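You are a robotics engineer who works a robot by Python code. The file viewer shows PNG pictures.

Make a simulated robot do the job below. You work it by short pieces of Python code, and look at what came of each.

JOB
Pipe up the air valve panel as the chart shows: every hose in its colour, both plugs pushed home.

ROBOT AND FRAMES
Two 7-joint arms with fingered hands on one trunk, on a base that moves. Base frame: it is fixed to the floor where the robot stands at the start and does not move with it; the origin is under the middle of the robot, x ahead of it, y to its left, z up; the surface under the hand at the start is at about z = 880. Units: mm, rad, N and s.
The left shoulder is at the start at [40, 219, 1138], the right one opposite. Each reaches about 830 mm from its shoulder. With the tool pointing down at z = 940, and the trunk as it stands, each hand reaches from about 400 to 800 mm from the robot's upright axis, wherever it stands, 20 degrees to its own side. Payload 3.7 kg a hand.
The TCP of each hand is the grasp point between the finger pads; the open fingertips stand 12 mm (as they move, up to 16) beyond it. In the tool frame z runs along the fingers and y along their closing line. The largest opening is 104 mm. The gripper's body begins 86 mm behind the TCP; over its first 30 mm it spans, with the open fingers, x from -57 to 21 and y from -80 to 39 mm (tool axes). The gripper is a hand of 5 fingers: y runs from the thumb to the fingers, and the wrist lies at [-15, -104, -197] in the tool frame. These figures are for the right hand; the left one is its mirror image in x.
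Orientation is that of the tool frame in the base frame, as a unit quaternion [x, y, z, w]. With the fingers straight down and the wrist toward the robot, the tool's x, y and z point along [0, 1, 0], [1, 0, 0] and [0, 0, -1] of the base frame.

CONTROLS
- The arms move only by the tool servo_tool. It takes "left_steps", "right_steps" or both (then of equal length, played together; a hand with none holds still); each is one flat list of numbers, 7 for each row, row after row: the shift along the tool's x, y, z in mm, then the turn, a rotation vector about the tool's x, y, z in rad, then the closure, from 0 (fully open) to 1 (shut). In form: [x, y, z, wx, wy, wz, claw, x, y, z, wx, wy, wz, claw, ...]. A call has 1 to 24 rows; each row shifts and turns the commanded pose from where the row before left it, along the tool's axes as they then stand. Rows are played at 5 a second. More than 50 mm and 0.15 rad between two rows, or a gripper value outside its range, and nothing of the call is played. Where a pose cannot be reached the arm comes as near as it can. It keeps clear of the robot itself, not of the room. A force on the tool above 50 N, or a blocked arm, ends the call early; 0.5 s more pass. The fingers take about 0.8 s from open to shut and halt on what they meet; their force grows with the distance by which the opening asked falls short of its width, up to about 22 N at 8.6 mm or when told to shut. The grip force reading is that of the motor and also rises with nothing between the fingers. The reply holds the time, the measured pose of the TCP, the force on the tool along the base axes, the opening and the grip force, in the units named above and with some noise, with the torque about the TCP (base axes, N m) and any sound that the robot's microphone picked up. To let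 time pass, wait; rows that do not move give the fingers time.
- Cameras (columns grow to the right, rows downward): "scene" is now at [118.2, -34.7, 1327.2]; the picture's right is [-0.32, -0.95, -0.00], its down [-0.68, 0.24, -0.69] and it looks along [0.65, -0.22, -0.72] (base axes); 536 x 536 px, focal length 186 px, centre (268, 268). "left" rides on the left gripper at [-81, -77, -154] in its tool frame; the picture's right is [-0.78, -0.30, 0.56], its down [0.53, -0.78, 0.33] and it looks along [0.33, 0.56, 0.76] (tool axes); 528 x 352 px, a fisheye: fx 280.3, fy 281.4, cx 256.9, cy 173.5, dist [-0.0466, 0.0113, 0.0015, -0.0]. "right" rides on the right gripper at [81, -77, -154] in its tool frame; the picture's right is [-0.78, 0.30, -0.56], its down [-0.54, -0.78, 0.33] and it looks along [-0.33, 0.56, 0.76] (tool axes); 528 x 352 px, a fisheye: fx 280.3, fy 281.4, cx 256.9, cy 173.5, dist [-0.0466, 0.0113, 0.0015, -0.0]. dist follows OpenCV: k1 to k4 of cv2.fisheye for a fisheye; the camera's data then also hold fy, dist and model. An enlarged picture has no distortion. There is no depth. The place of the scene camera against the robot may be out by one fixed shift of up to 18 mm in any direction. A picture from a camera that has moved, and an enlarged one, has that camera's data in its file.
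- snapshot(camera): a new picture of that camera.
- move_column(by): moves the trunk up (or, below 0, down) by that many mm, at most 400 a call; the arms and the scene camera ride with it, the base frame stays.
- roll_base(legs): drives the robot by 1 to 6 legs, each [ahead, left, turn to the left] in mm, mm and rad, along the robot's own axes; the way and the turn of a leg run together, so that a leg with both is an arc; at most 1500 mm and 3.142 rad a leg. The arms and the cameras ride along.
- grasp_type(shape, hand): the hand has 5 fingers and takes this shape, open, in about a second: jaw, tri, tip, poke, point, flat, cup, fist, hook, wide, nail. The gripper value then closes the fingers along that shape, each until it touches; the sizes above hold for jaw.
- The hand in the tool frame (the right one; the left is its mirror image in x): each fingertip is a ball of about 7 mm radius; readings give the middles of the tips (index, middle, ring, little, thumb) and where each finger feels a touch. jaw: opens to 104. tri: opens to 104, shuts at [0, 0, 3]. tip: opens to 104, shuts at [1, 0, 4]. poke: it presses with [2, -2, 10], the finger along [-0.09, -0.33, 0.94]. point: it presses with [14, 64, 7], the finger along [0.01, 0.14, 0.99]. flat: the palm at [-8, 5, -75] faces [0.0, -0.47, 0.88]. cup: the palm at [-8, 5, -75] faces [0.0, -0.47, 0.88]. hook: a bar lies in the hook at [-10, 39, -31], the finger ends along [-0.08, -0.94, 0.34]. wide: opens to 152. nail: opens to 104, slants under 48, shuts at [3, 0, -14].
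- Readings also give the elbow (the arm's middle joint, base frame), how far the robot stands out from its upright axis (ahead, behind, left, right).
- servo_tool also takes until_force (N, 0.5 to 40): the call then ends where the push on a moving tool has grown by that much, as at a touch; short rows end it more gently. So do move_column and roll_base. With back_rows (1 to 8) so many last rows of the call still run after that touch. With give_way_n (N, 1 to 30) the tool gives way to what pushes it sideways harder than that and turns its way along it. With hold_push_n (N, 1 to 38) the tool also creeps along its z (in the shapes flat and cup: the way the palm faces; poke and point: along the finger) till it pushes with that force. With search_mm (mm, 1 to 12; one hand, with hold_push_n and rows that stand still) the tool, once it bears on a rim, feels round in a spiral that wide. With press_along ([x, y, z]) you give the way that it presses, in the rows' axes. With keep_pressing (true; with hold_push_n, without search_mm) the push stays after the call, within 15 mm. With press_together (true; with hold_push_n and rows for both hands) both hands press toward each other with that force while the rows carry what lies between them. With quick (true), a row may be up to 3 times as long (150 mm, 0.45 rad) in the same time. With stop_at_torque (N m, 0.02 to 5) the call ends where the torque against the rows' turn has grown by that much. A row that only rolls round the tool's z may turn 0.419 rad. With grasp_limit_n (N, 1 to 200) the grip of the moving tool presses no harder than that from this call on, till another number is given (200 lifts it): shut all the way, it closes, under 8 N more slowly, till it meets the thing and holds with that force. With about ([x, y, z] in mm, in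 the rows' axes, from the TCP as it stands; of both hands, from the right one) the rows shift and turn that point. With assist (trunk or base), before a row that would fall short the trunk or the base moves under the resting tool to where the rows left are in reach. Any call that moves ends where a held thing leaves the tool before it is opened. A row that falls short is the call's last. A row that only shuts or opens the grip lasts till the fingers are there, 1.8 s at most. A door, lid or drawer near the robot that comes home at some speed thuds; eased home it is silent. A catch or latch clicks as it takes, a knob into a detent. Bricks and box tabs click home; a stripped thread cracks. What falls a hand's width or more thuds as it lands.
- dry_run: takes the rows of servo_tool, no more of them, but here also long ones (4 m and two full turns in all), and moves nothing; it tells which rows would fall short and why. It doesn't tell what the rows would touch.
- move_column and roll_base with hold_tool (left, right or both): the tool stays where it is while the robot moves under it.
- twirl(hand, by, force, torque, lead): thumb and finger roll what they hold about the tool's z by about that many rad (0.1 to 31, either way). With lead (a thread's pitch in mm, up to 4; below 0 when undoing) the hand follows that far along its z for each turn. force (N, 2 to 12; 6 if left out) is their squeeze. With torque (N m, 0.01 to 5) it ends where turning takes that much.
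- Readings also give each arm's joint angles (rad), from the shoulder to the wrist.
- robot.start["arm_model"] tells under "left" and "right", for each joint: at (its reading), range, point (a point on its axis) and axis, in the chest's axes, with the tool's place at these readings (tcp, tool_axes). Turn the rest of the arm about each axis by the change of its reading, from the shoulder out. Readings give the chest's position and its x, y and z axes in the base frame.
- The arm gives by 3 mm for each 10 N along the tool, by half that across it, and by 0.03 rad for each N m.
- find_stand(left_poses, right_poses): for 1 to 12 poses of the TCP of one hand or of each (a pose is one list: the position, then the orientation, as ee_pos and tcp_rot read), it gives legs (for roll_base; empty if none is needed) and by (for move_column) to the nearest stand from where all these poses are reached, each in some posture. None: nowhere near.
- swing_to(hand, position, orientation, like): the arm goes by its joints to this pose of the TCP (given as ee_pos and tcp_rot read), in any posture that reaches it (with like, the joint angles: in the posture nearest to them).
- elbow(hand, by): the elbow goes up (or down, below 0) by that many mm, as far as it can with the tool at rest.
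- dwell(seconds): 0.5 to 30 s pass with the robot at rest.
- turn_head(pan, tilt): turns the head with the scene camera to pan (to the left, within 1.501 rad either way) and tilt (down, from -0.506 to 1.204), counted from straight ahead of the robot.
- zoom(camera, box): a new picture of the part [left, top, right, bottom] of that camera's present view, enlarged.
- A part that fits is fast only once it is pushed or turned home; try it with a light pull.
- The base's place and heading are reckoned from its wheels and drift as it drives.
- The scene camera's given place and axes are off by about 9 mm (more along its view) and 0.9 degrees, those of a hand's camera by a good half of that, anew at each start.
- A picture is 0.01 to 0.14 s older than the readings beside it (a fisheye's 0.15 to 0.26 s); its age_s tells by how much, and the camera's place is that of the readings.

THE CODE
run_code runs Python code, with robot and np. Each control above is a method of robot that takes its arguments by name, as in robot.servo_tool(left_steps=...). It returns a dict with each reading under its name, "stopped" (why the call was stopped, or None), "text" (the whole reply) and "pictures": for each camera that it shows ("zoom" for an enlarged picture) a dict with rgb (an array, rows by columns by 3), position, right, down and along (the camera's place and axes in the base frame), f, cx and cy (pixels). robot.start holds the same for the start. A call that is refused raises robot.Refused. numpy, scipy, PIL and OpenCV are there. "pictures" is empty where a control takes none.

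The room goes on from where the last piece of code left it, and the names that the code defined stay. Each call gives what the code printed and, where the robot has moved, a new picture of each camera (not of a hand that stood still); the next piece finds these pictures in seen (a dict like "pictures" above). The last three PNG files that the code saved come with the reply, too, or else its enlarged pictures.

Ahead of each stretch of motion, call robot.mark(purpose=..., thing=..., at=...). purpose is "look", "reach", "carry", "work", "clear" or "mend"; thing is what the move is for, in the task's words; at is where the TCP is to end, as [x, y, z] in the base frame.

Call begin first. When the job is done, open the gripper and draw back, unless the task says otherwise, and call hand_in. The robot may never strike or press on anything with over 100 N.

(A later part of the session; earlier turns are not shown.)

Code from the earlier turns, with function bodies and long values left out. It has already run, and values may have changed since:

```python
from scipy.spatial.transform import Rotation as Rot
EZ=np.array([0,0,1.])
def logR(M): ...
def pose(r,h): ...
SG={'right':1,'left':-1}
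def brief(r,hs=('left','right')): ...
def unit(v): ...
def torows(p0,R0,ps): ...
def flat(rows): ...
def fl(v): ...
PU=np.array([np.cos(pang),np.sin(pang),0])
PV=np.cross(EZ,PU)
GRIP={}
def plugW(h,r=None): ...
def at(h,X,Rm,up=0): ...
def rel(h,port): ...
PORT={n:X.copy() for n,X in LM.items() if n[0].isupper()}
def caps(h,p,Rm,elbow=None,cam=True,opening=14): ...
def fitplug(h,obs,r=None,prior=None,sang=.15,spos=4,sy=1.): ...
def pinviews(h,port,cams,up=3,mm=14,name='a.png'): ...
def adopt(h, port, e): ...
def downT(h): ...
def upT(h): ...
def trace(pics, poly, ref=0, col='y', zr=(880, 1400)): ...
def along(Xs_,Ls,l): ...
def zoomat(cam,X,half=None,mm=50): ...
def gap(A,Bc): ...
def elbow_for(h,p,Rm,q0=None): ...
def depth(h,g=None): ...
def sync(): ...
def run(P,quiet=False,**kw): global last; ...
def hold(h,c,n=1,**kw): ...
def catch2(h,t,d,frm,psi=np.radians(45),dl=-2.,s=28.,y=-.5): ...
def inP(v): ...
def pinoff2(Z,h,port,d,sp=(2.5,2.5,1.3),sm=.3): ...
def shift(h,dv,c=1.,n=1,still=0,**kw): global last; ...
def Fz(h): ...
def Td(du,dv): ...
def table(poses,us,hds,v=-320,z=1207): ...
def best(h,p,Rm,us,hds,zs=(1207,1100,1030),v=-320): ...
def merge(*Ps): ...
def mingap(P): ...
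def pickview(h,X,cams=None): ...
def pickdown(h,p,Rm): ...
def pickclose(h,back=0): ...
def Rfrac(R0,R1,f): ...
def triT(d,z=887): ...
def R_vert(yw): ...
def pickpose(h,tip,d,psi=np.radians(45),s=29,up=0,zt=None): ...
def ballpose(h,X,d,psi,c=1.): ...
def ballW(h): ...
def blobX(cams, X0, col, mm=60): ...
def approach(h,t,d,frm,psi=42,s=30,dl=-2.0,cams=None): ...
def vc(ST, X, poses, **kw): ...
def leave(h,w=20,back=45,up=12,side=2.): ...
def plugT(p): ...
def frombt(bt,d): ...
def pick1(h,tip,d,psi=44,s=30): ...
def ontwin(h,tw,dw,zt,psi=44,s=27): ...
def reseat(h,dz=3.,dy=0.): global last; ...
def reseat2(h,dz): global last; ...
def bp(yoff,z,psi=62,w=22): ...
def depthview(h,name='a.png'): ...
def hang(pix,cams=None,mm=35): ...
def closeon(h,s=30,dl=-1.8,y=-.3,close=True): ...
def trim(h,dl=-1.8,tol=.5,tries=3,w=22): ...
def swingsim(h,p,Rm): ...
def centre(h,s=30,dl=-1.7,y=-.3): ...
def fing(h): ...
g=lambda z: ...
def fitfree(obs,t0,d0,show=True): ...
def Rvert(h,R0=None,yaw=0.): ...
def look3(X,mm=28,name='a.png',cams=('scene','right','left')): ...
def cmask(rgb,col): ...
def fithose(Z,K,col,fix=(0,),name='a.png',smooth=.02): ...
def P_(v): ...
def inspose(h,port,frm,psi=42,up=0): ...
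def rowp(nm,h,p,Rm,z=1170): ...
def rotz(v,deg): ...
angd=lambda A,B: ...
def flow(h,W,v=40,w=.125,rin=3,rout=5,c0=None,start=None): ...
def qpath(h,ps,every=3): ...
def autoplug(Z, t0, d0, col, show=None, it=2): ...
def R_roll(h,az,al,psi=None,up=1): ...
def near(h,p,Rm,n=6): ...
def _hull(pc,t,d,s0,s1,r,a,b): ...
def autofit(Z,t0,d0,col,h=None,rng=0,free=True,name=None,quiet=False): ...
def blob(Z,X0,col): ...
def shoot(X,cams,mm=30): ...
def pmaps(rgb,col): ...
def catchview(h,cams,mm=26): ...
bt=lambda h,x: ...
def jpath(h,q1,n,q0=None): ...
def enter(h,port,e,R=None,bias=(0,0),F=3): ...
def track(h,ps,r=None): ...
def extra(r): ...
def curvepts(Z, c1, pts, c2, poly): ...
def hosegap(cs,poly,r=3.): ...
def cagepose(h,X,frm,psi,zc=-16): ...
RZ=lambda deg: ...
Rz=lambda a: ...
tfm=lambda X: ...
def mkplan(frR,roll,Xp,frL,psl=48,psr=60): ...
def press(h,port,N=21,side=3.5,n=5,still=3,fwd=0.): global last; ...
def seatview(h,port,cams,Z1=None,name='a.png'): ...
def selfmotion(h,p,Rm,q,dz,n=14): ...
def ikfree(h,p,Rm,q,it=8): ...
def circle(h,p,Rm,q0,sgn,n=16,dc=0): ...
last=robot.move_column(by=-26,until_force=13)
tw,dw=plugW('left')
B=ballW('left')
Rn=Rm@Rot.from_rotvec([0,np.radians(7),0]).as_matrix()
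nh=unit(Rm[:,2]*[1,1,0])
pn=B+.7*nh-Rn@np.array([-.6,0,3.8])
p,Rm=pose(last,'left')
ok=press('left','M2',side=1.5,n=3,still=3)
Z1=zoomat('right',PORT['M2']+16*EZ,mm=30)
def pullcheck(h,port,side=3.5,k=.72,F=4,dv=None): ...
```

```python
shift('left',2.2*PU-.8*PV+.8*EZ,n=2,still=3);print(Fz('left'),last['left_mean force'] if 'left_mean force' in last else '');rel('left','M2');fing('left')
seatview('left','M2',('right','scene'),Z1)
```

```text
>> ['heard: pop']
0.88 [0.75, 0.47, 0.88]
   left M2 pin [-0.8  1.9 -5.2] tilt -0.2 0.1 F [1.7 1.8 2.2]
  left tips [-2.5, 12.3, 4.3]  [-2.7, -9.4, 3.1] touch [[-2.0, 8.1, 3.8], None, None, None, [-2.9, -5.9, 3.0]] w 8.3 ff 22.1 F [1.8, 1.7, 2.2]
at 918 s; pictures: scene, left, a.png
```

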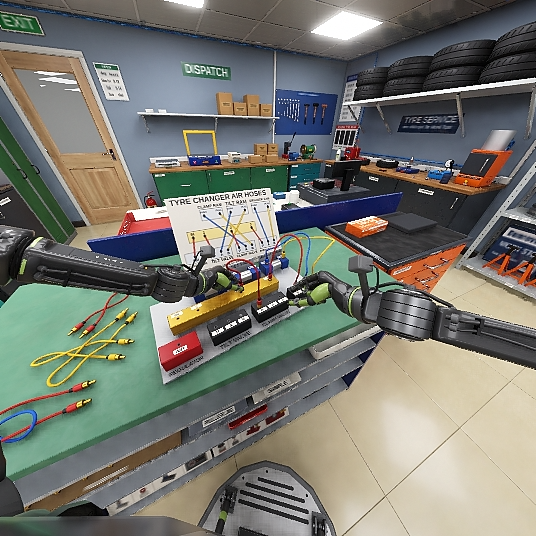

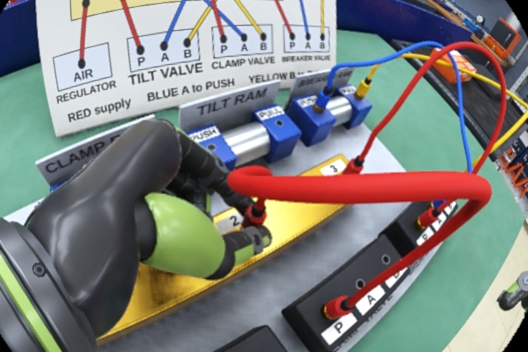

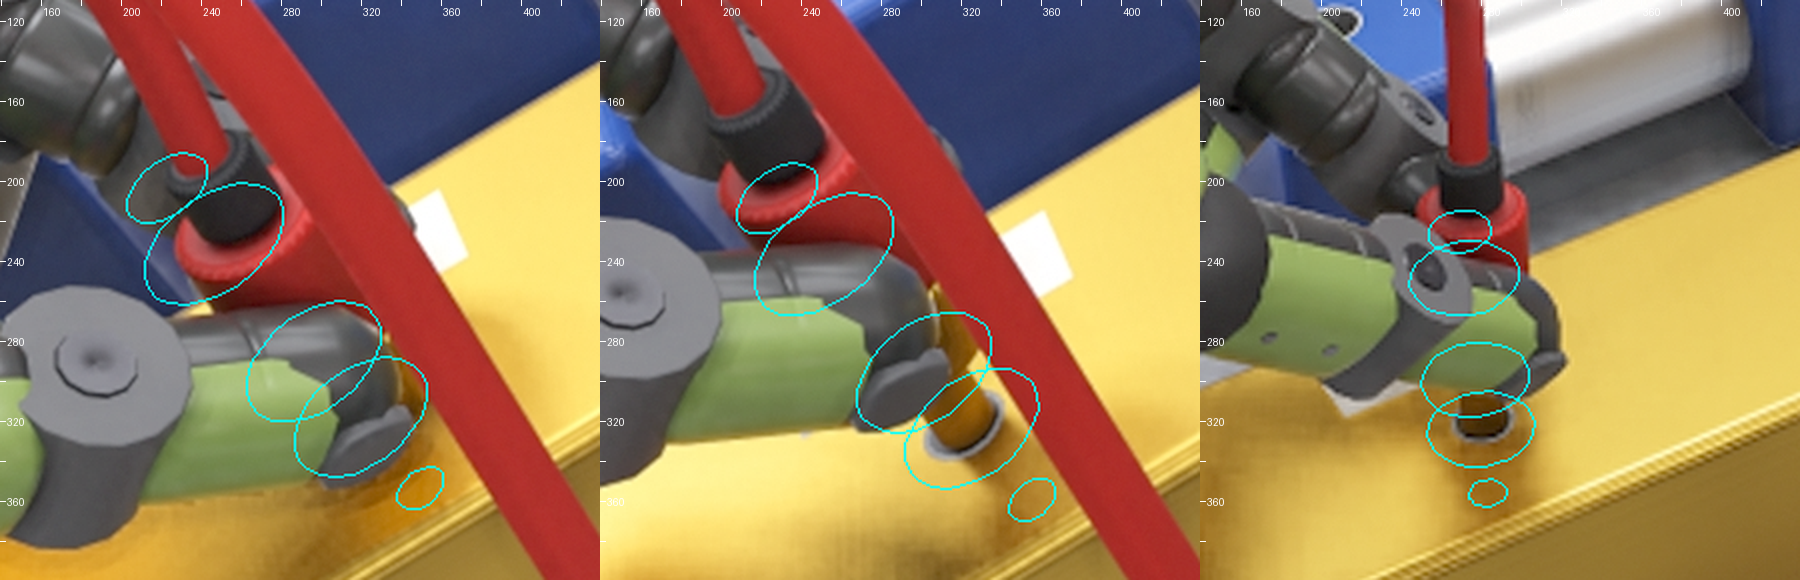

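```python
robot.mark(purpose='mend',thing='lift the red plug clear of M2',at=fl(pose(last,'left')[0]+5*EZ))
shift('left',6*EZ+.5*PU+.5*PV,n=2,still=1);rel('left','M2');fing('left')
Z=catchview('left',('scene','right','left'));ZP=pinviews('left','M2',('scene','right'),name='b.png')
```

```text
left M2 pin [1.7 1.8 1.4] tilt -0.1 -0.0 F [ 0.3 -0.5  0.8]
  left tips [-1.6, 11.0, 3.7]  [-4.3, -10.4, 3.5] touch [[-2.0, 7.1, 3.6], None, None, None, [-3.4, -5.4, 2.9]] w 8.4 ff 22.2 F [0.3, -0.5, 0.8]
  left tips [-1.6, 11.0, 3.7]  [-4.3, -10.4, 3.5] touch [[-2.0, 7.1, 3.6], None, None, None, [-3.4, -5.4, 2.9]] w 8.4 ff 22.2 F [0.3, -0.5, 0.8]
at 920 s; pictures: scene, left, a.png, b.png
```

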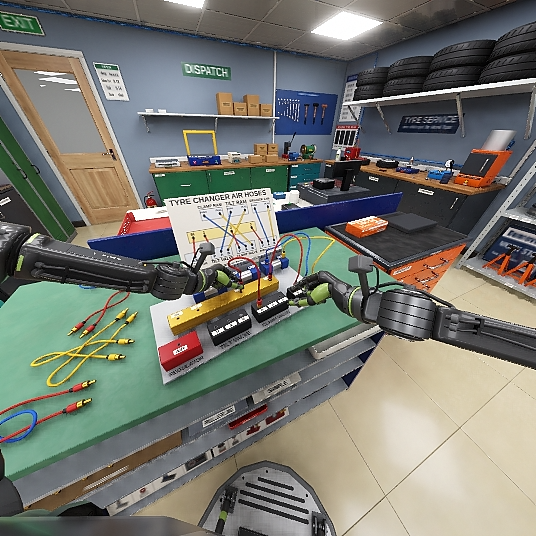

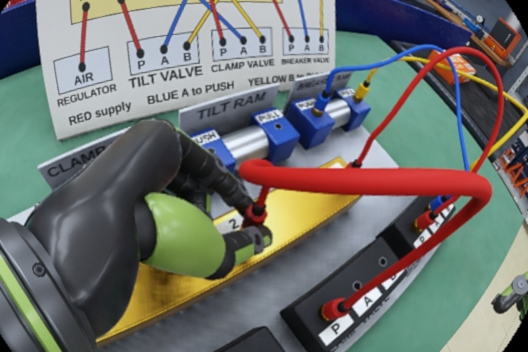

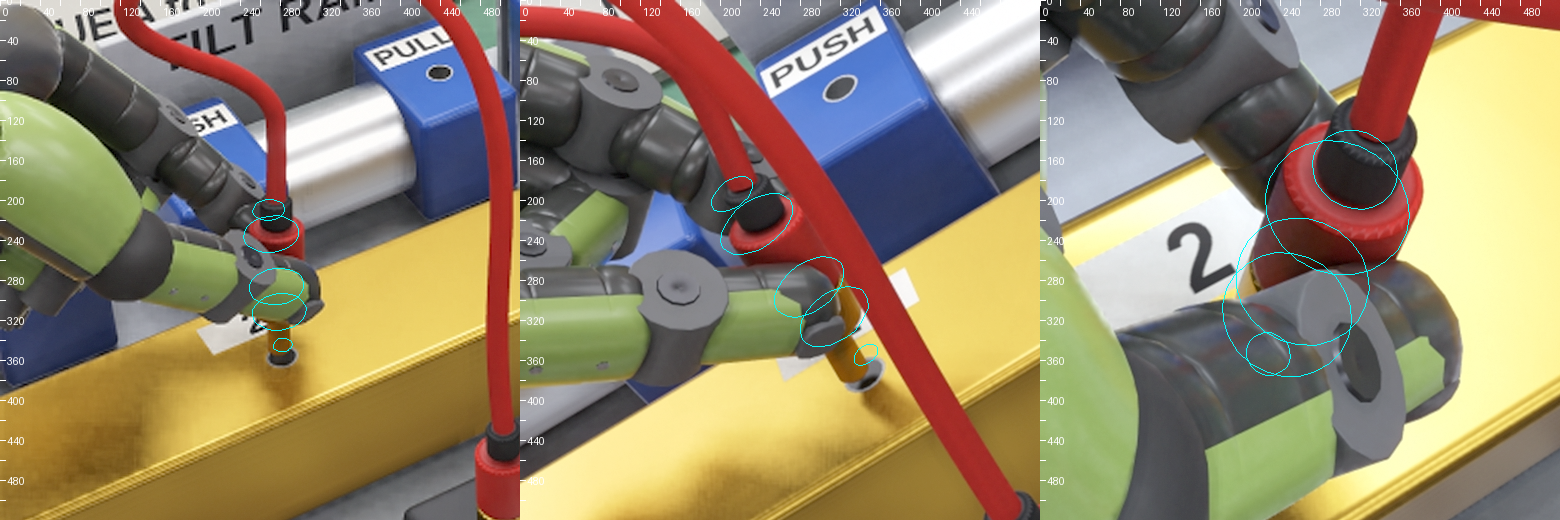

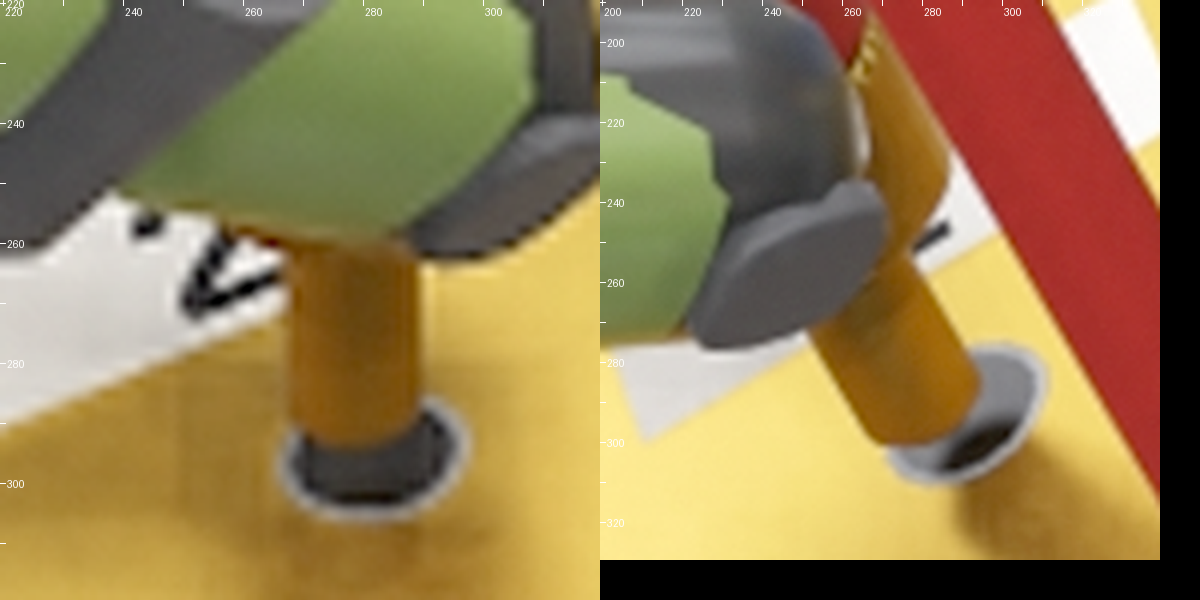

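```python
fitplug('left',[(Z['scene'],'scene',47,(277,204)),(Z['scene'],'scene',0,(281,350)),(Z['right'],'right',47,(221,187)),(Z['right'],'right',39,(244,220)),(Z['right'],'right',0,(335,371)),(Z['left'],'left',47,(331,134)),(Z['left'],'left',39,(319,185))],sy=1,spos=5);depth('left');rel('left','M2')
e=pinoff2(ZP,'left','M2',{'scene':((278.5,286),(281.5,296)),'right':((280.5,288),(291,293))})
adopt('left','M2',e)
e2=enter('left','M2',e,R=Rvert('left'))
ZP=pinviews('left','M2',('scene','right'),name='b.png');brief(last,('left',))
```

```text
left tip [19.1 -2.  19.2] centre [-4.3 -1.   0.5] y0 0.6 psi 51.3 side -1.9 res/sigma [-0.2 -0.3 -0.9  2.1  0.  -1.3 -0.5 -1.   0.8 -1.8  0.4  1.3 -0.3  1. ]
   left depth offset -0.3 (+ is outward), grip 25.1 from tip, y -1.2
   left M2 pin [-0.6 -1.5  2.6] tilt -5.9 -4.5 F [ 0.3 -0.5  0.8]
pin offset [-0.6 -0.4  2.8] model [-0.6 -1.5  2.6] res/sig [ 0.   0.4  0.2  0.4  1.9 -0.7 -1.8] sd [0.2 0.6 0.6]
   left M2 pin [-1.3 -0.3  1.9] tilt -0.3 -0.0 F [-0.2  1.1  0.3]
  >> ["stopped in row 4 (left hand): the force on the tool changed by as much as was asked; the commanded pose now lies on the row's line, as far along as the tool got"]
   left M2 pin [-0.8  0.9 -5.2] tilt -0.1 0.1 F [-0.3  1.  -0.8]
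  left tips [-2.0, 12.1, 3.4]  [-4.3, -10.4, 3.5] touch [[-0.9, 6.8, 3.1], None, None, None, [-3.5, -5.8, 3.6]] w 8.3 ff 22.1 F [-0.2, 1.0, -0.8]
  thumb moved [0. 0. 0.]
t 921.9 stopped stopped in row 4 (left hand): the force on the tool changed by as much as was asked; the commanded pose now lies on the row's line, as far along as the tool got base T [ 542.9 -320.9] hd 54.8 chest z 1163.0
  left T [687.6 221.1 952. ] F [-0.2, 1.0, -0.8] w 8.3 ff 22.1 q [-1.16  2.11  0.69  2.1   0.   -0.59  2.93]
at 922 s; pictures: scene, left, b.png
```

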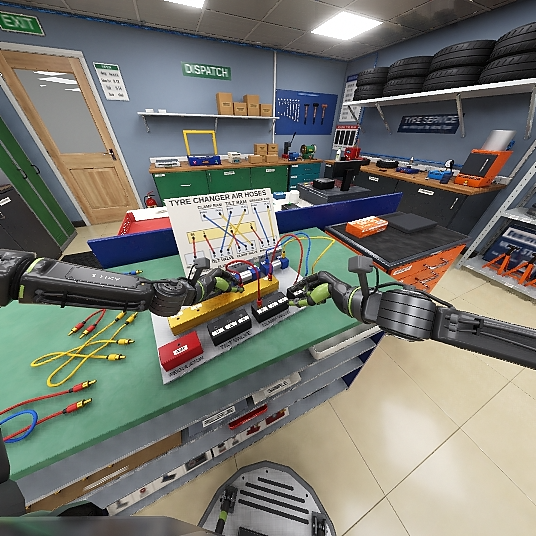

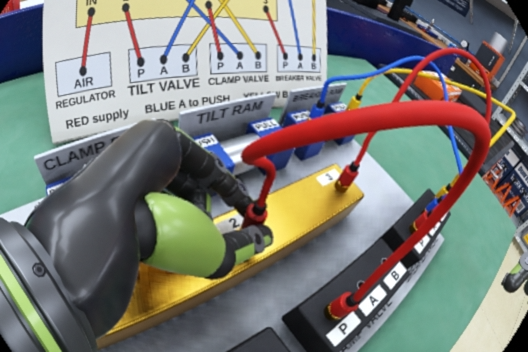

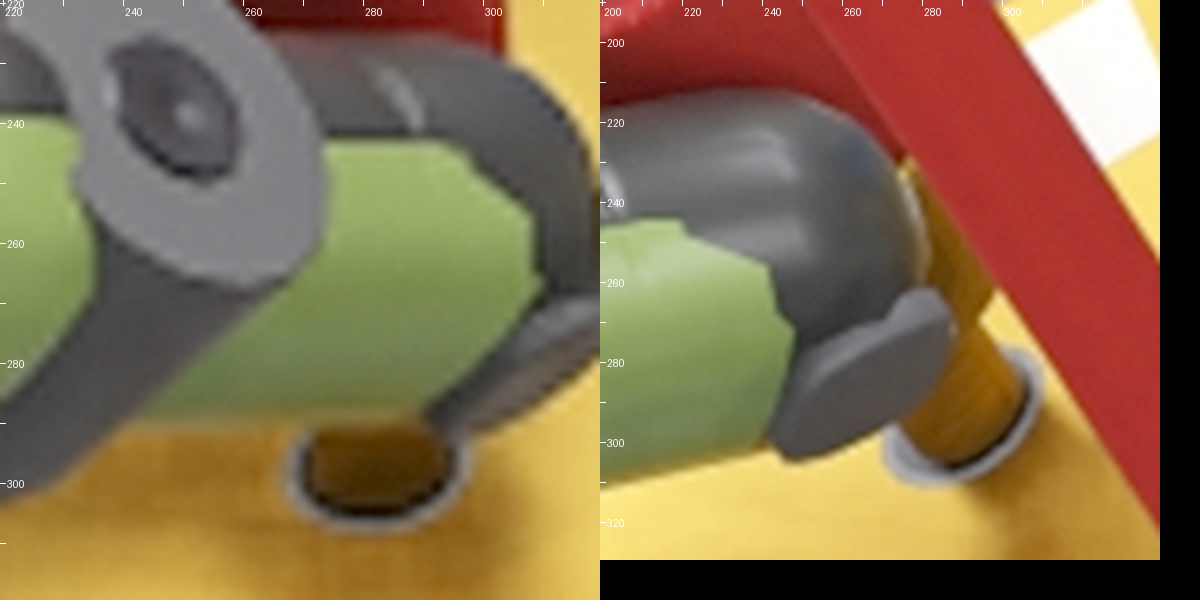

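```python
def press(h,port,N=21,side=3.5,n=5,still=3,fwd=0.,tip=0.):
    global last
    t_,d_=GRIP[h];nn=unit(np.cross([0,1.,0],d_));nn*=np.sign(nn[2]);s=(np.array([0,-side,0])+fwd*nn)/n;w=-SG[h]*np.radians(tip)/n
    last=robot.servo_tool(**{h+'_steps':flat([[*s,0,w,0,1.]]*n+[[0,0,0,0,0,0,1.]]*still)},hold_push_n=N,press_along=downT(h));ex=extra(last);print('  >>',ex);sync()
    rel(h,port);fing(h);return any('snap' in e for e in ex)
p,Rm=pose(last,'left');Rn=Rm@Rot.from_rotvec([0,np.radians(5),0]).as_matrix()
r_=robot.dry_run(left_steps=flat(torows(p,Rm,[(p-5*EZ,Rfrac(Rm,Rn,.3),1.),(p-14*EZ,Rfrac(Rm,Rn,.7),1.),(p-26*EZ,Rn,1.)])));print(r_['text'][:200],SG)
if r_['text'].startswith('every'):
    robot.mark(purpose='work',thing='press the red plug home in M2',at=fl(p-12*EZ))
    ok=press('left','M2',side=2.,n=4,still=4,tip=5,fwd=-.5)
    Z1=zoomat('right',PORT['M2']+16*EZ,mm=30);seatview('left','M2',('right','scene'))
```

```text
every row is in reach
left fingertips at the last pose, as now bent (base frame): [[1060.0, -364.0, 926.0], [1005.0, -360.0, 961.0], [989.0, -355.0, 954.0], [978.0, -352.0, 948.0], [1053.0, -385.0, 92 {'right': 1, 'left': -1}
  >> ['heard: snap']
   left M2 pin [ -2.6   0.7 -14.9] tilt -3.6 2.3 F [ 0.9  0.6 18.7]
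  left tips [-1.0, 11.5, 3.0]  [-6.7, -10.1, 3.0] touch [[-2.0, 6.7, 4.1], None, None, None, [-5.6, -6.4, 2.2]] w 9.6 ff 21.8 F [0.9, 0.5, 18.7]
at 924 s; pictures: scene, left, a.png
```

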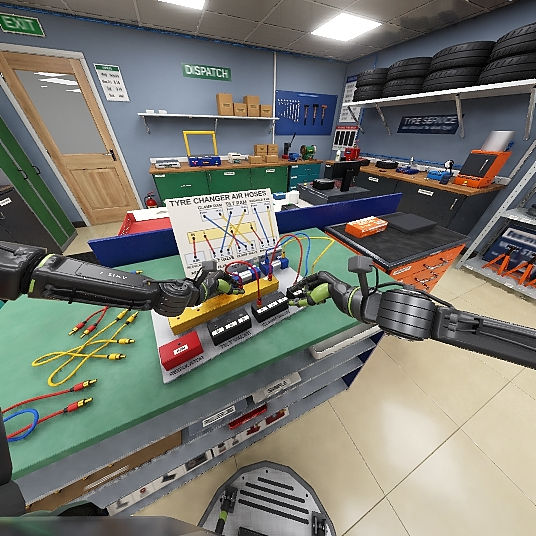

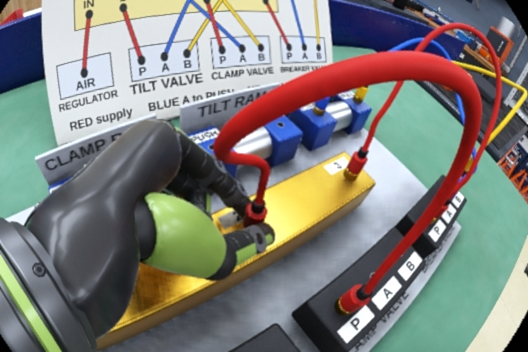

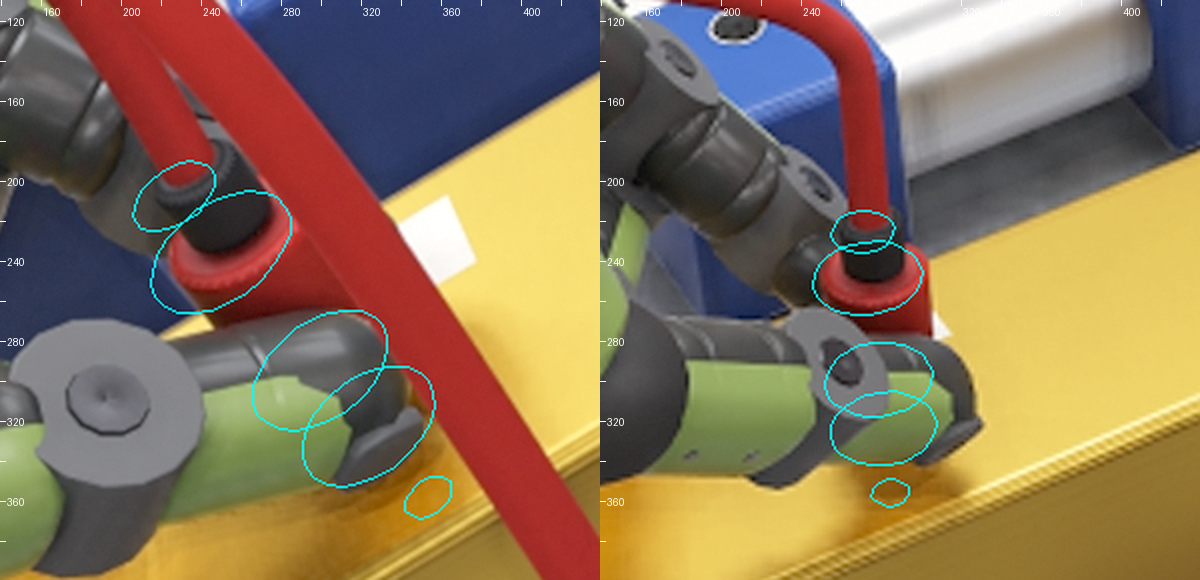

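```python
def pull2(h,port,N=7,side=2.5,n=4,still=5):
    global last
    z0=pose(last,h)[0][2];robot.mark(purpose='work',thing='light pull on the plug in '+port,at=fl(pose(last,h)[0]+6*EZ))
    last=robot.servo_tool(**{h+'_steps':flat([[0,side/n,0,0,0,0,1.]]*n+[[0,0,0,0,0,0,1.]]*still)},hold_push_n=N,press_along=[-x for x in downT(h)]);ex=extra(last);sync()
    F=np.array(last[h+'_ft_force']);print('  pull',ex,'F',np.array([F@PU,F@PV,F[2]]),'mean',last.get(h+'_mean force'),'rise %.1f'%(pose(last,h)[0][2]-z0));fing(h)
    return not any('pop' in e for e in ex) and F[2]<-.6*N
print(pull2('left','M2',N=8,side=2.))
seatview('left','M2',('right','scene'),Z1)
```

```text
pull ['heard: pop'] F [-0.4  0.6  0.1] mean [0.19, -0.53, -0.19] rise 22.9
  left tips [-0.8, 11.9, 4.2]  [-4.1, -9.6, 2.6] touch [[-0.5, 8.3, 3.8], None, None, None, [-2.7, -4.8, 3.1]] w 8.3 ff 22.3 F [-0.4, 0.6, 0.1]
False
at 926 s; pictures: scene, left, a.png
```

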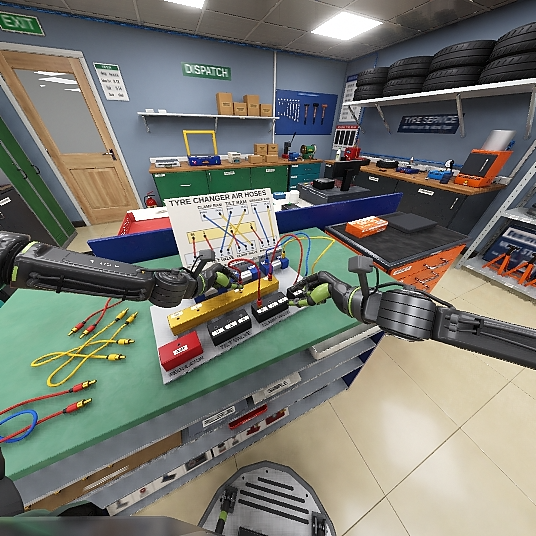

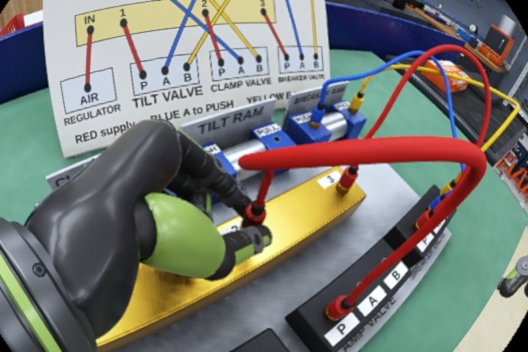

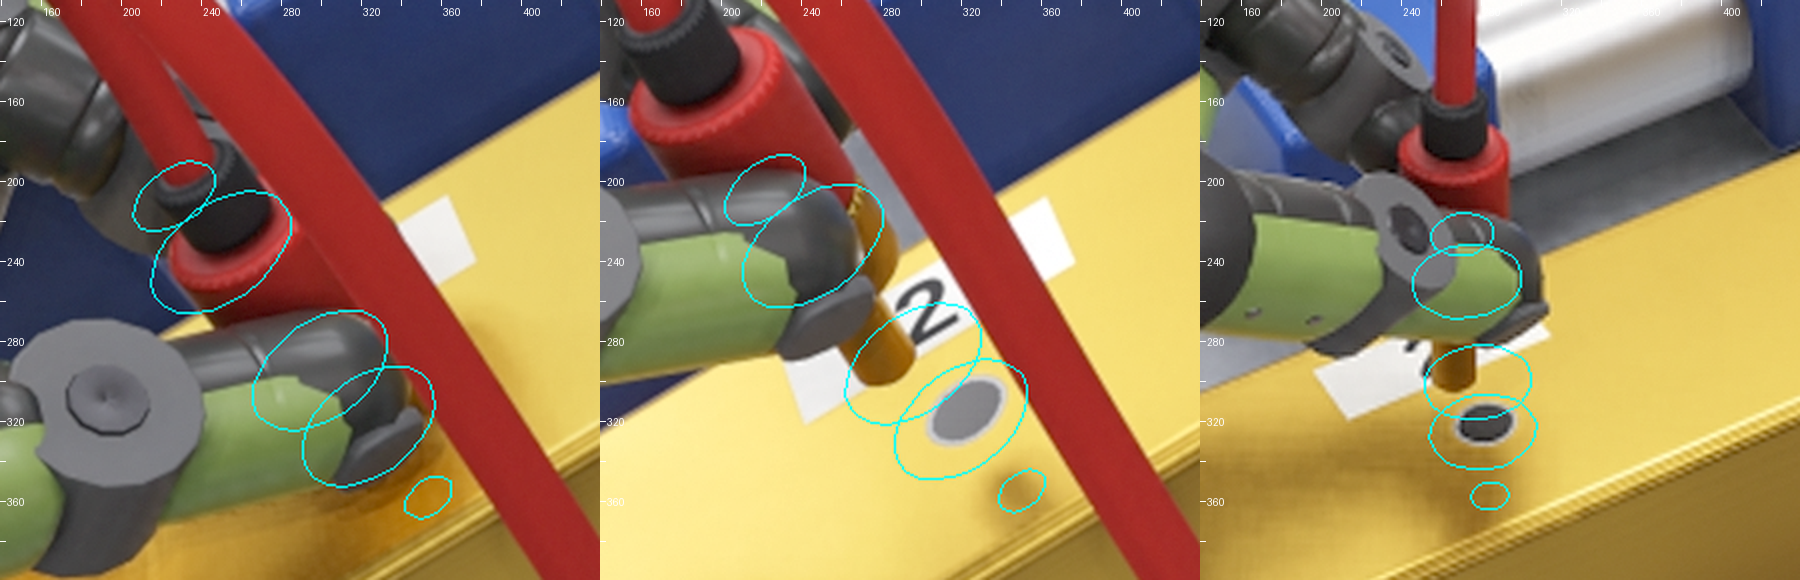

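```python
Z=catchview('left',('scene','right','left'));ZP=pinviews('left','M2',('scene','right'),up=5,name='b.png');rel('left','M2');brief(last,('left',))
```

```text
left tips [-0.8, 11.9, 4.2]  [-4.1, -9.6, 2.6] touch [[-0.5, 8.3, 3.8], None, None, None, [-2.7, -4.8, 3.1]] w 8.3 ff 22.3 F [-0.4, 0.6, 0.1]
   left M2 pin [-3.9  1.1  8. ] tilt -4.6 1.6 F [-0.4  0.6  0.1]
t 925.9 stopped None base T [ 542.8 -320.9] hd 54.8 chest z 1161.1
  left T [686.7 220.5 965.3] F [-0.4, 0.6, 0.1] w 8.3 ff 22.3 q [-1.02  2.17  0.6   2.12  0.18 -0.6   2.81]
at 926 s; pictures: a.png, b.png
```

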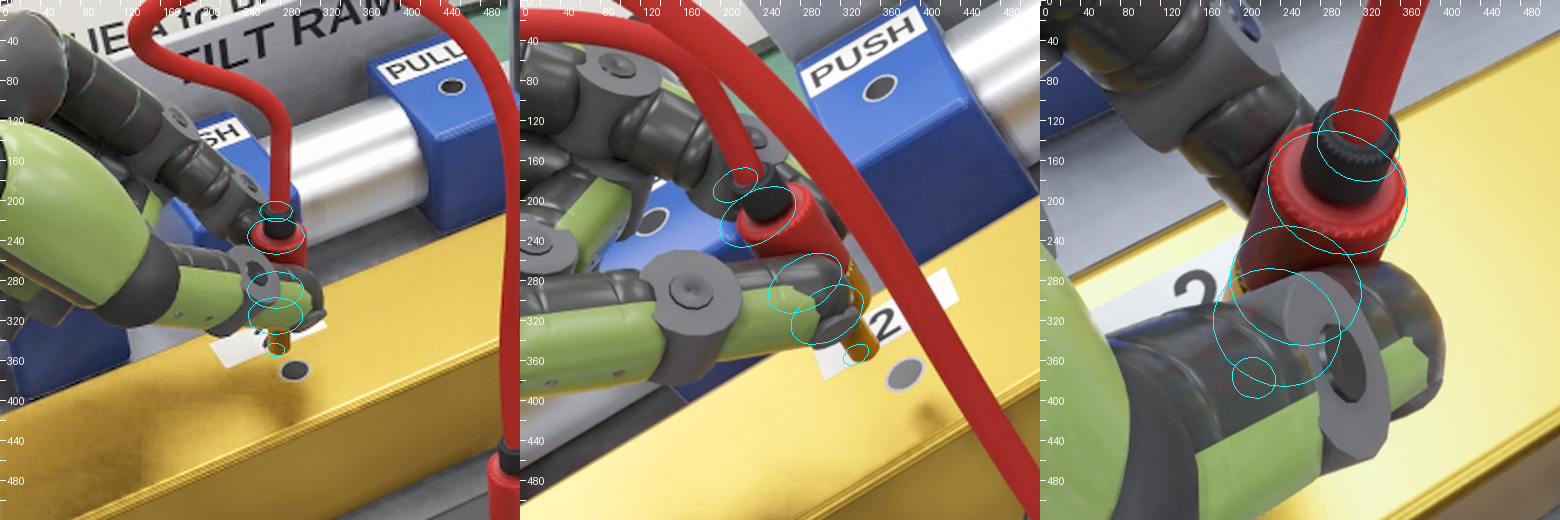

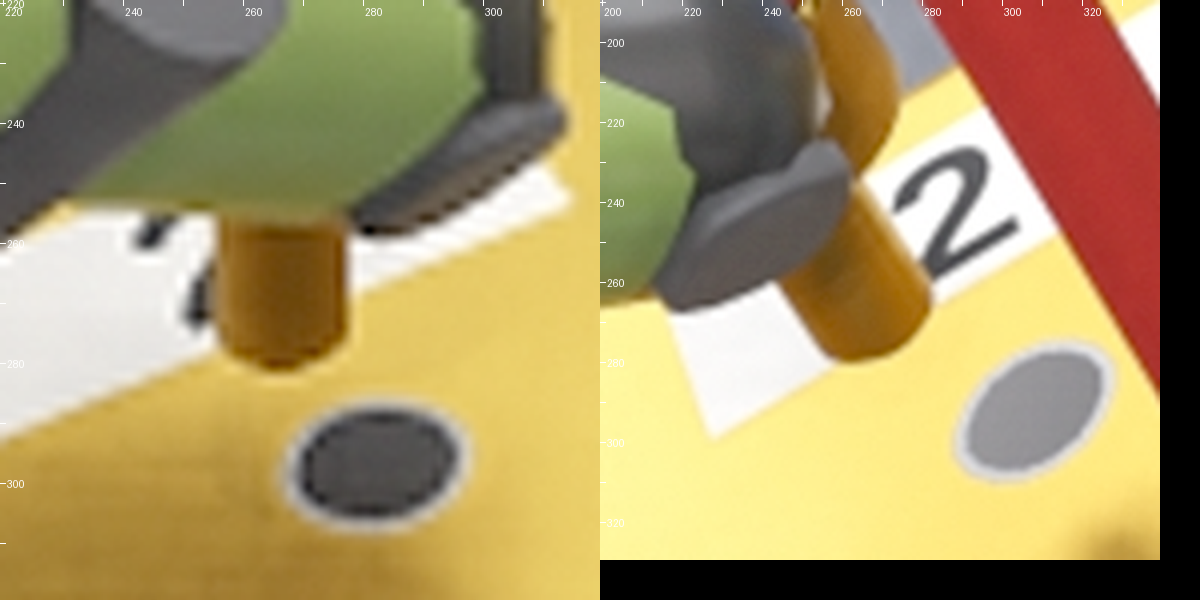

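```python
fitplug('left',[(Z['scene'],'scene',47,(280,207)),(Z['scene'],'scene',0,(279,349)),(Z['right'],'right',47,(229,179)),(Z['right'],'right',39,(251,213)),(Z['right'],'right',0,(345,350)),(Z['left'],'left',47,(321,133)),(Z['left'],'left',39,(300,183))],sy=1,spos=5);depth('left');rel('left','M2')
e=pinoff2(ZP,'left','M2',{'scene':((266.5,273.5),(282,297)),'right':((269,267),(308,292))})
adopt('left','M2',e)
e2=enter('left','M2',e,R=Rfrac(pose(last,'left')[1],Rvert('left'),.55))
ZP=pinviews('left','M2',('scene','right'),name='b.png');brief(last,('left',))
```

```text
left tip [19.3  0.6 20.6] centre [-4.2  1.9  1.9] y0 1.5 psi 51.6 side -2.5 res/sigma [ 0.3  1.  -0.  -0.2 -0.3 -0.  -0.4 -0.7  0.1  0.3  0.1 -0.1  0.2 -0.4]
   left depth offset 0.8 (+ is outward), grip 26.0 from tip, y 1.7
   left M2 pin [-2.4  2.4  6.7] tilt -5.1 1.1 F [-0.4  0.6  0.1]
pin offset [-2.9  2.1  7.8] model [-2.4  2.4  6.7] res/sig [-0.2 -0.1  0.8 -0.3 -0.1  0.4  0.1] sd [0.2 0.6 0.6]
   left M2 pin [ 1.1 -0.1  2.9] tilt -2.4 0.2 F [-0.5  0.8  0.4]
  >> ["stopped in row 4 (left hand): the force on the tool changed by as much as was asked; the commanded pose now lies on the row's line, as far along as the tool got"]
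   left M2 pin [-0.5  0.4 -4. ] tilt -2.2 0.7 F [0.4 0.1 2.1]
  left tips [-0.8, 11.9, 4.2]  [-8.3, -8.1, 1.3] touch [[-2.5, 8.2, 3.6], None, None, None, [-6.0, -3.4, 1.7]] w 8.8 ff 21.6 F [0.4, 0.1, 2.1]
  thumb moved [-4.2  1.5 -1.3]
t 928.1 stopped stopped in row 4 (left hand): the force on the tool changed by as much as was asked; the commanded pose now lies on the row's line, as far along as the tool got base T [ 542.9 -320.9] hd 54.8 chest z 1161.1
  left T [687.9 219.3 953.5] F [0.4, 0.1, 2.1] w 8.8 ff 21.6 q [-1.13  2.12  0.67  2.11  0.05 -0.59  2.87]
at 928 s; pictures: scene, left, b.png
```

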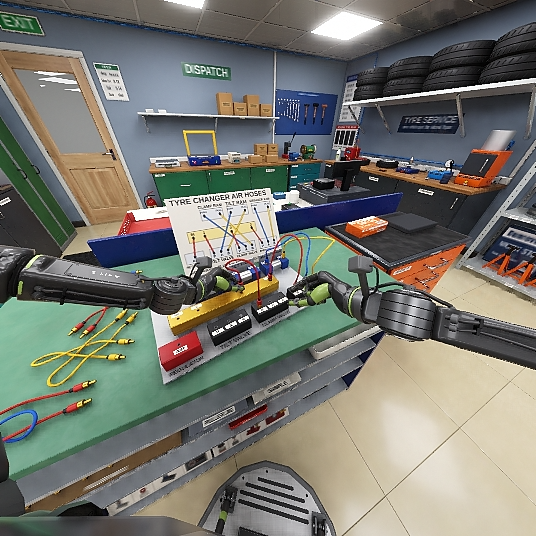

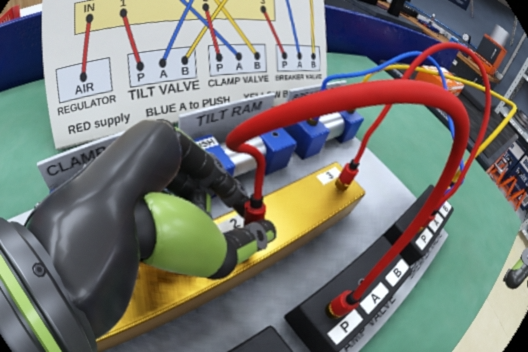

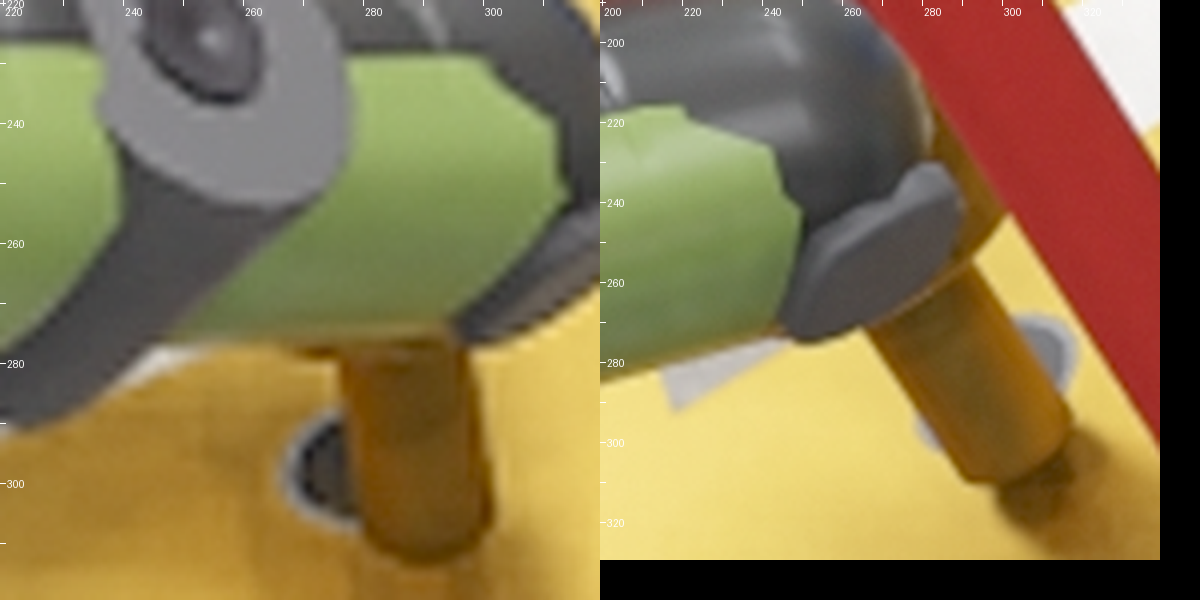

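```python
robot.mark(purpose='mend',thing='red plug that missed M2',at=fl(pose(last,'left')[0]+6*EZ))
shift('left',6.5*EZ,n=2,still=1);rel('left','M2')
Z=catchview('left',('scene','right','left'));ZP=pinviews('left','M2',('scene','right'),name='b.png')
```

```text
left M2 pin [-0.6 -0.3  3.6] tilt -2.2 0.7 F [ 0.1 -0.5  0.4]
  left tips [-0.8, 11.9, 4.2]  [-7.0, -8.8, 2.9] touch [[-1.7, 8.5, 3.3], None, None, None, [-5.7, -5.7, 3.3]] w 8.2 ff 22.1 F [0.1, -0.5, 0.4]
at 929 s; pictures: scene, left, a.png, b.png
```

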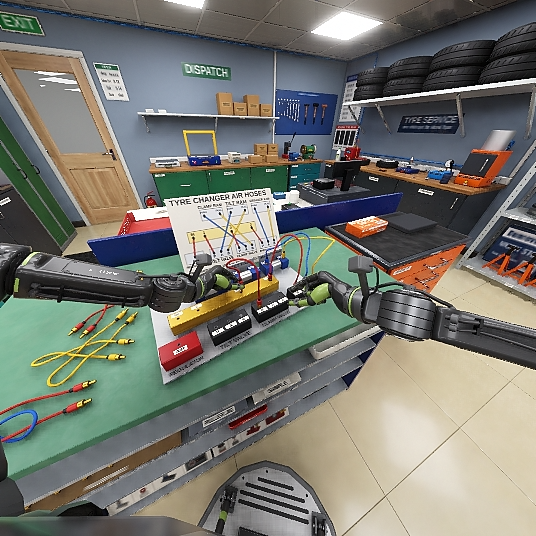

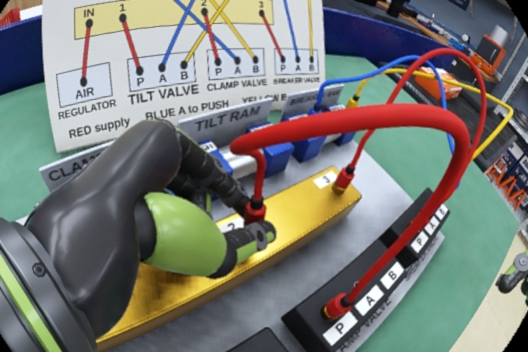

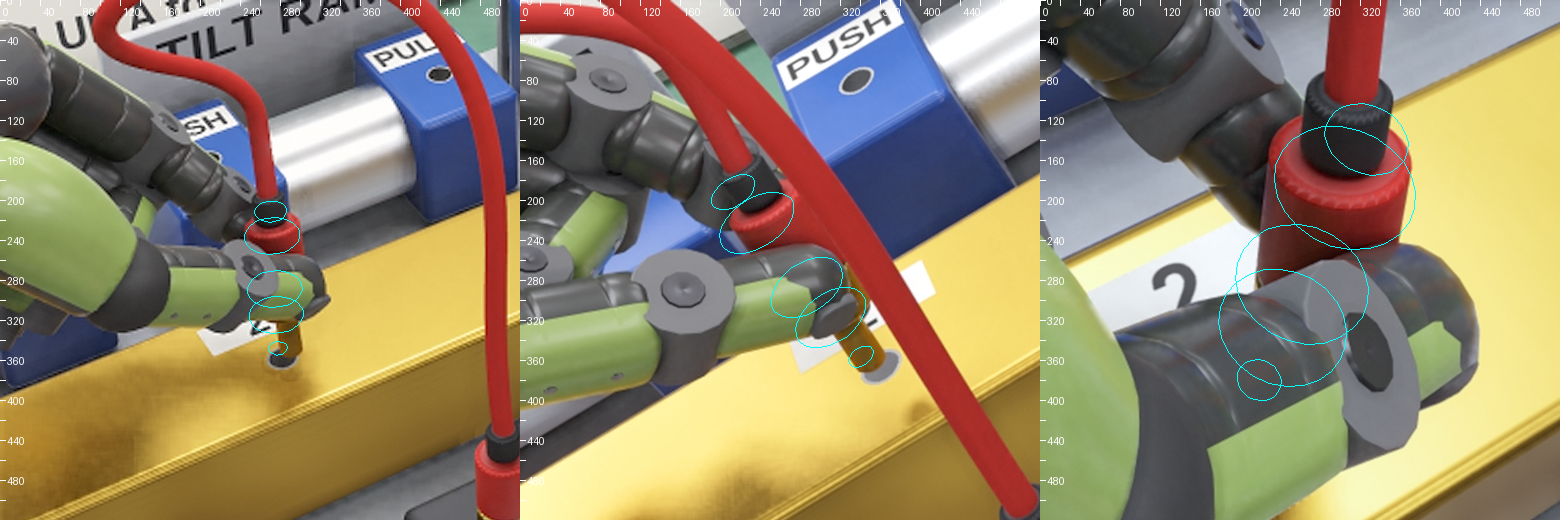

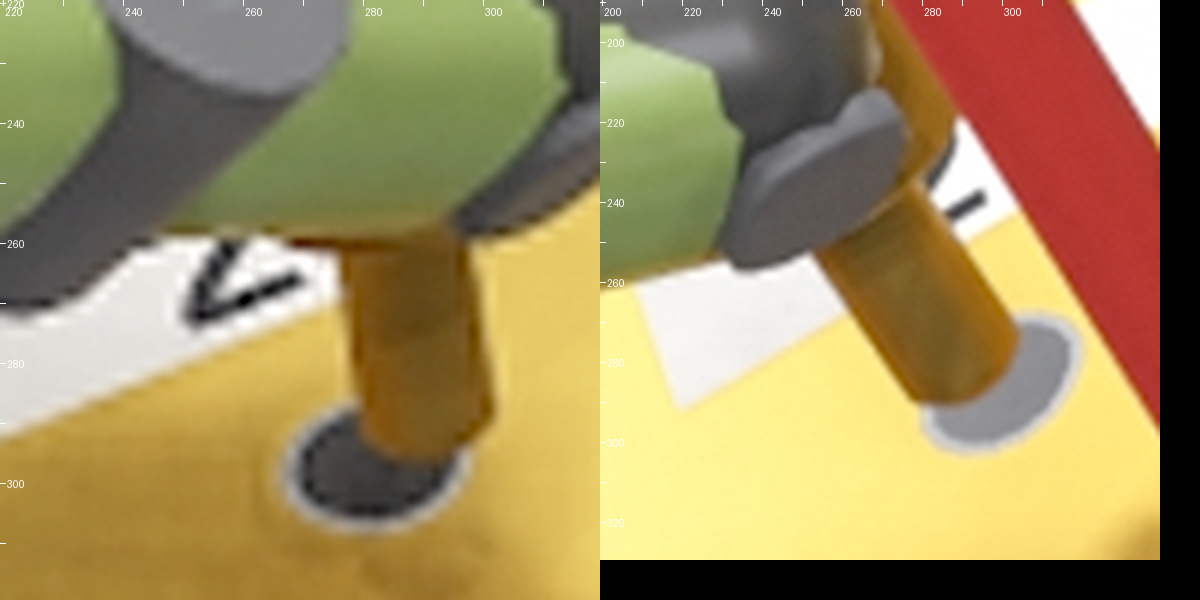

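```python
fitplug('left',[(Z['scene'],'scene',47,(268,201)),(Z['scene'],'scene',0,(291,349)),(Z['right'],'right',47,(220,160)),(Z['right'],'right',39,(243,203)),(Z['right'],'right',0,(351,363)),(Z['left'],'left',47,(311,97)),(Z['left'],'left',39,(299,163))],sy=1.5,spos=5,sang=.3);depth('left');rel('left','M2')
e=pinoff2(ZP,'left','M2',{'scene':((291.5,288),(282,297)),'right':((291,278),(299.5,285))})
adopt('left','M2',e)
p,Rm=pose(last,'left');Rv=Rvert('left');Rv=Rv@Rot.from_rotvec([0,np.radians(2),0]).as_matrix()
W=[at('left',PORT['M2'],Rv,u) for u in(2.5,-5,-14,-26)]
r_=robot.dry_run(left_steps=flat(torows(p,Rm,W)));print(r_['text'][:200],np.degrees(np.linalg.norm(logR(Rm.T@Rv))))
```

```text
left tip [15.7 -3.1 20.7] centre [-6.3  3.5  1.5] y0 1.5 psi 48.8 side -12.8 res/sigma [ 1.  -1.9 -0.2  1.9 -0.9  2.3 -0.5 -0.   0.1 -1.4  0.5 -0.5  0.6 -1.1]
   left depth offset 2.0 (+ is outward), grip 23.5 from tip, y 2.1
   left M2 pin [ 1.2 -4.4  5. ] tilt -2.6 -9.9 F [ 0.1 -0.5  0.4]
pin offset [ 0.8 -4.9  6.2] model [ 1.2 -4.4  5. ] res/sig [-0.1 -0.2  0.9 -0.3  0.2  0.4 -0.2] sd [0.2 0.6 0.6]
left hand would fall short: row 4 (row 4: joint 1, 7 at its end (1 is at the shoulder); short by 10.0 mm and 0.0 rad; another posture of the arm reaches the last pose; with assist the robot looks for  10.617849611331922
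at 929 s; pictures: scene
```

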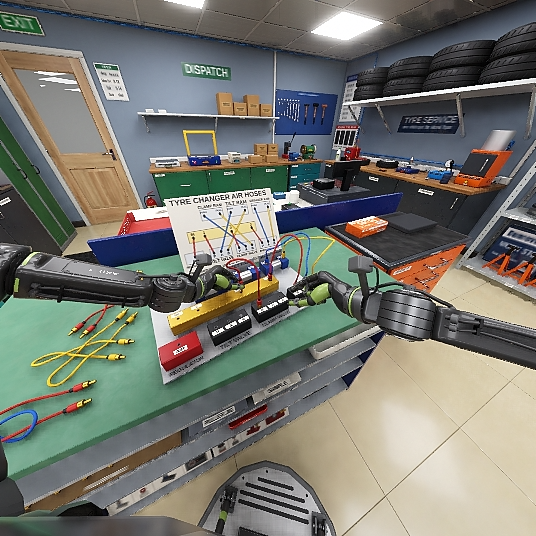

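```python
for yw in(-12,12,20):
  for fr in(1.,.7):
    Rv=Rvert('left',yaw=yw);Rv=Rfrac(RZ(yw)@Rm,Rv,fr)@Rot.from_rotvec([0,np.radians(1.5),0]).as_matrix()
    W=[at('left',PORT['M2'],Rfrac(Rm,Rv,f),4) for f in(.33,.66)]+[at('left',PORT['M2'],Rv,u) for u in(2.5,-5,-14,-30)]
    r_=robot.dry_run(left_steps=flat(torows(p,Rm,W)));cs=caps('left',*at('left',PORT['M2'],Rv,-16)[:2]);pp=at('left',PORT['M2'],Rv,-16)[0]
    print(yw,fr,r_['text'].split('\n')[0][:130],'little z %.0f'%(pp+Rv@np.array([49.5,9.8,-41.9]))[2],'thumb z %.0f'%((pp+Rv@np.array([-7,-9,3]))[2]-8))
```

```text
-12 1.0 left hand would fall short: row 5, 6 (row 5: joint 1, 7 at its end (1 is at the shoulder); short by 7.0 mm and 0.0 rad; another po little z 934 thumb z 932
-12 0.7 left hand would fall short: row 6 (row 6: joint 1, 7 at its end (1 is at the shoulder); short by 16.0 mm and 0.0 rad; another post little z 933 thumb z 933
12 1.0 left hand would fall short: row 4, 5, 6 (row 4: joint 1, 7 at its end (1 is at the shoulder); short by 6.0 mm and 0.0 rad; another little z 934 thumb z 932
12 0.7 left hand would fall short: row 5, 6 (row 5: joint 1, 7 at its end (1 is at the shoulder); short by 10.0 mm and 0.0 rad; another p little z 933 thumb z 933
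20 1.0 left hand would fall short: row 3, 4, 5, 6 (row 3: joint 1, 7 at its end (1 is at the shoulder); short by 3.0 mm and 0.087 rad; an little z 934 thumb z 932
20 0.7 left hand would fall short: row 3, 4, 5, 6 (row 3: joint 1, 7 at its end (1 is at the shoulder); short by 2.0 mm and 0.07 rad; ano little z 933 thumb z 933
at 929 s; pictures: scene
```

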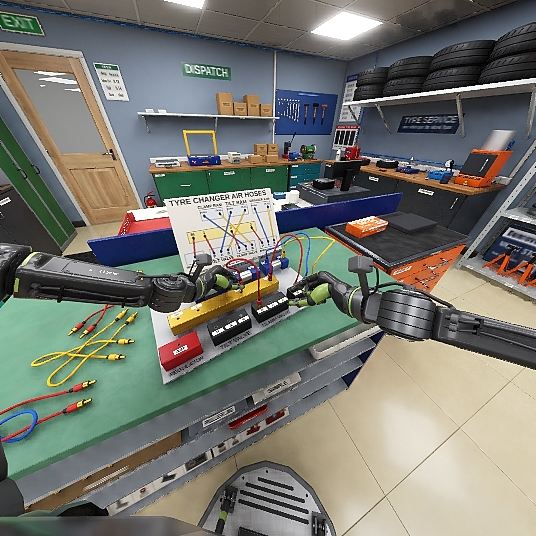

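```python
robot.mark(purpose='mend',thing='make room in the left arm to seat the red plug in M2',at=fl(pose(last,'left')[0]))
last=robot.move_column(by=-35,hold_tool='both');print(extra(last));sync();rel('left','M2');brief(last,('left',))
p,Rm=pose(last,'left');Rv=Rvert('left',yaw=-3)@Rot.from_rotvec([0,np.radians(1.5),0]).as_matrix()
W=[at('left',PORT['M2'],Rfrac(Rm,Rv,.5),4)]+[at('left',PORT['M2'],Rv,u) for u in(2.5,-5,-14,-30)]
r_=robot.dry_run(left_steps=flat(torows(p,Rm,W)));print(r_['text'].split('\n')[0][:130])
if r_['text'].startswith('every'):
    run({'left':flow('left',[at('left',PORT['M2'],Rv,3)],w=.05,rin=1,rout=3)});rel('left','M2')
Z=catchview('left',('scene','right','left'));ZP=pinviews('left','M2',('scene','right'),name='b.png')
```

```text
[]
   left M2 pin [ 0.6 -5.1  6.3] tilt -2.6 -9.9 F [ 0.  -0.5 -0.2]
t 930.5 stopped None base T [ 542.8 -320.9] hd 54.8 chest z 1128.6
  left T [687.8 218.4 961.2] F [0.0, -0.5, -0.2] w 8.2 ff 22.2 q [-0.95  2.13  0.6   2.15  0.21 -0.56  2.8 ]
every row is in reach
   left err [1.1 1.5 0.4] rot 0.006
   left M2 pin [1.1 1.5 3.4] tilt -1.4 0.5 F [-0.7 -0.5 -1.2]
  left tips [-0.8, 11.9, 4.2]  [-3.8, -10.1, 4.0] touch [[-0.6, 8.1, 3.6], None, None, None, [-3.3, -4.7, 3.2]] w 8.6 ff 21.6 F [-0.7, -0.5, -1.2]
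at 932 s; pictures: scene, left, a.png, b.png
```

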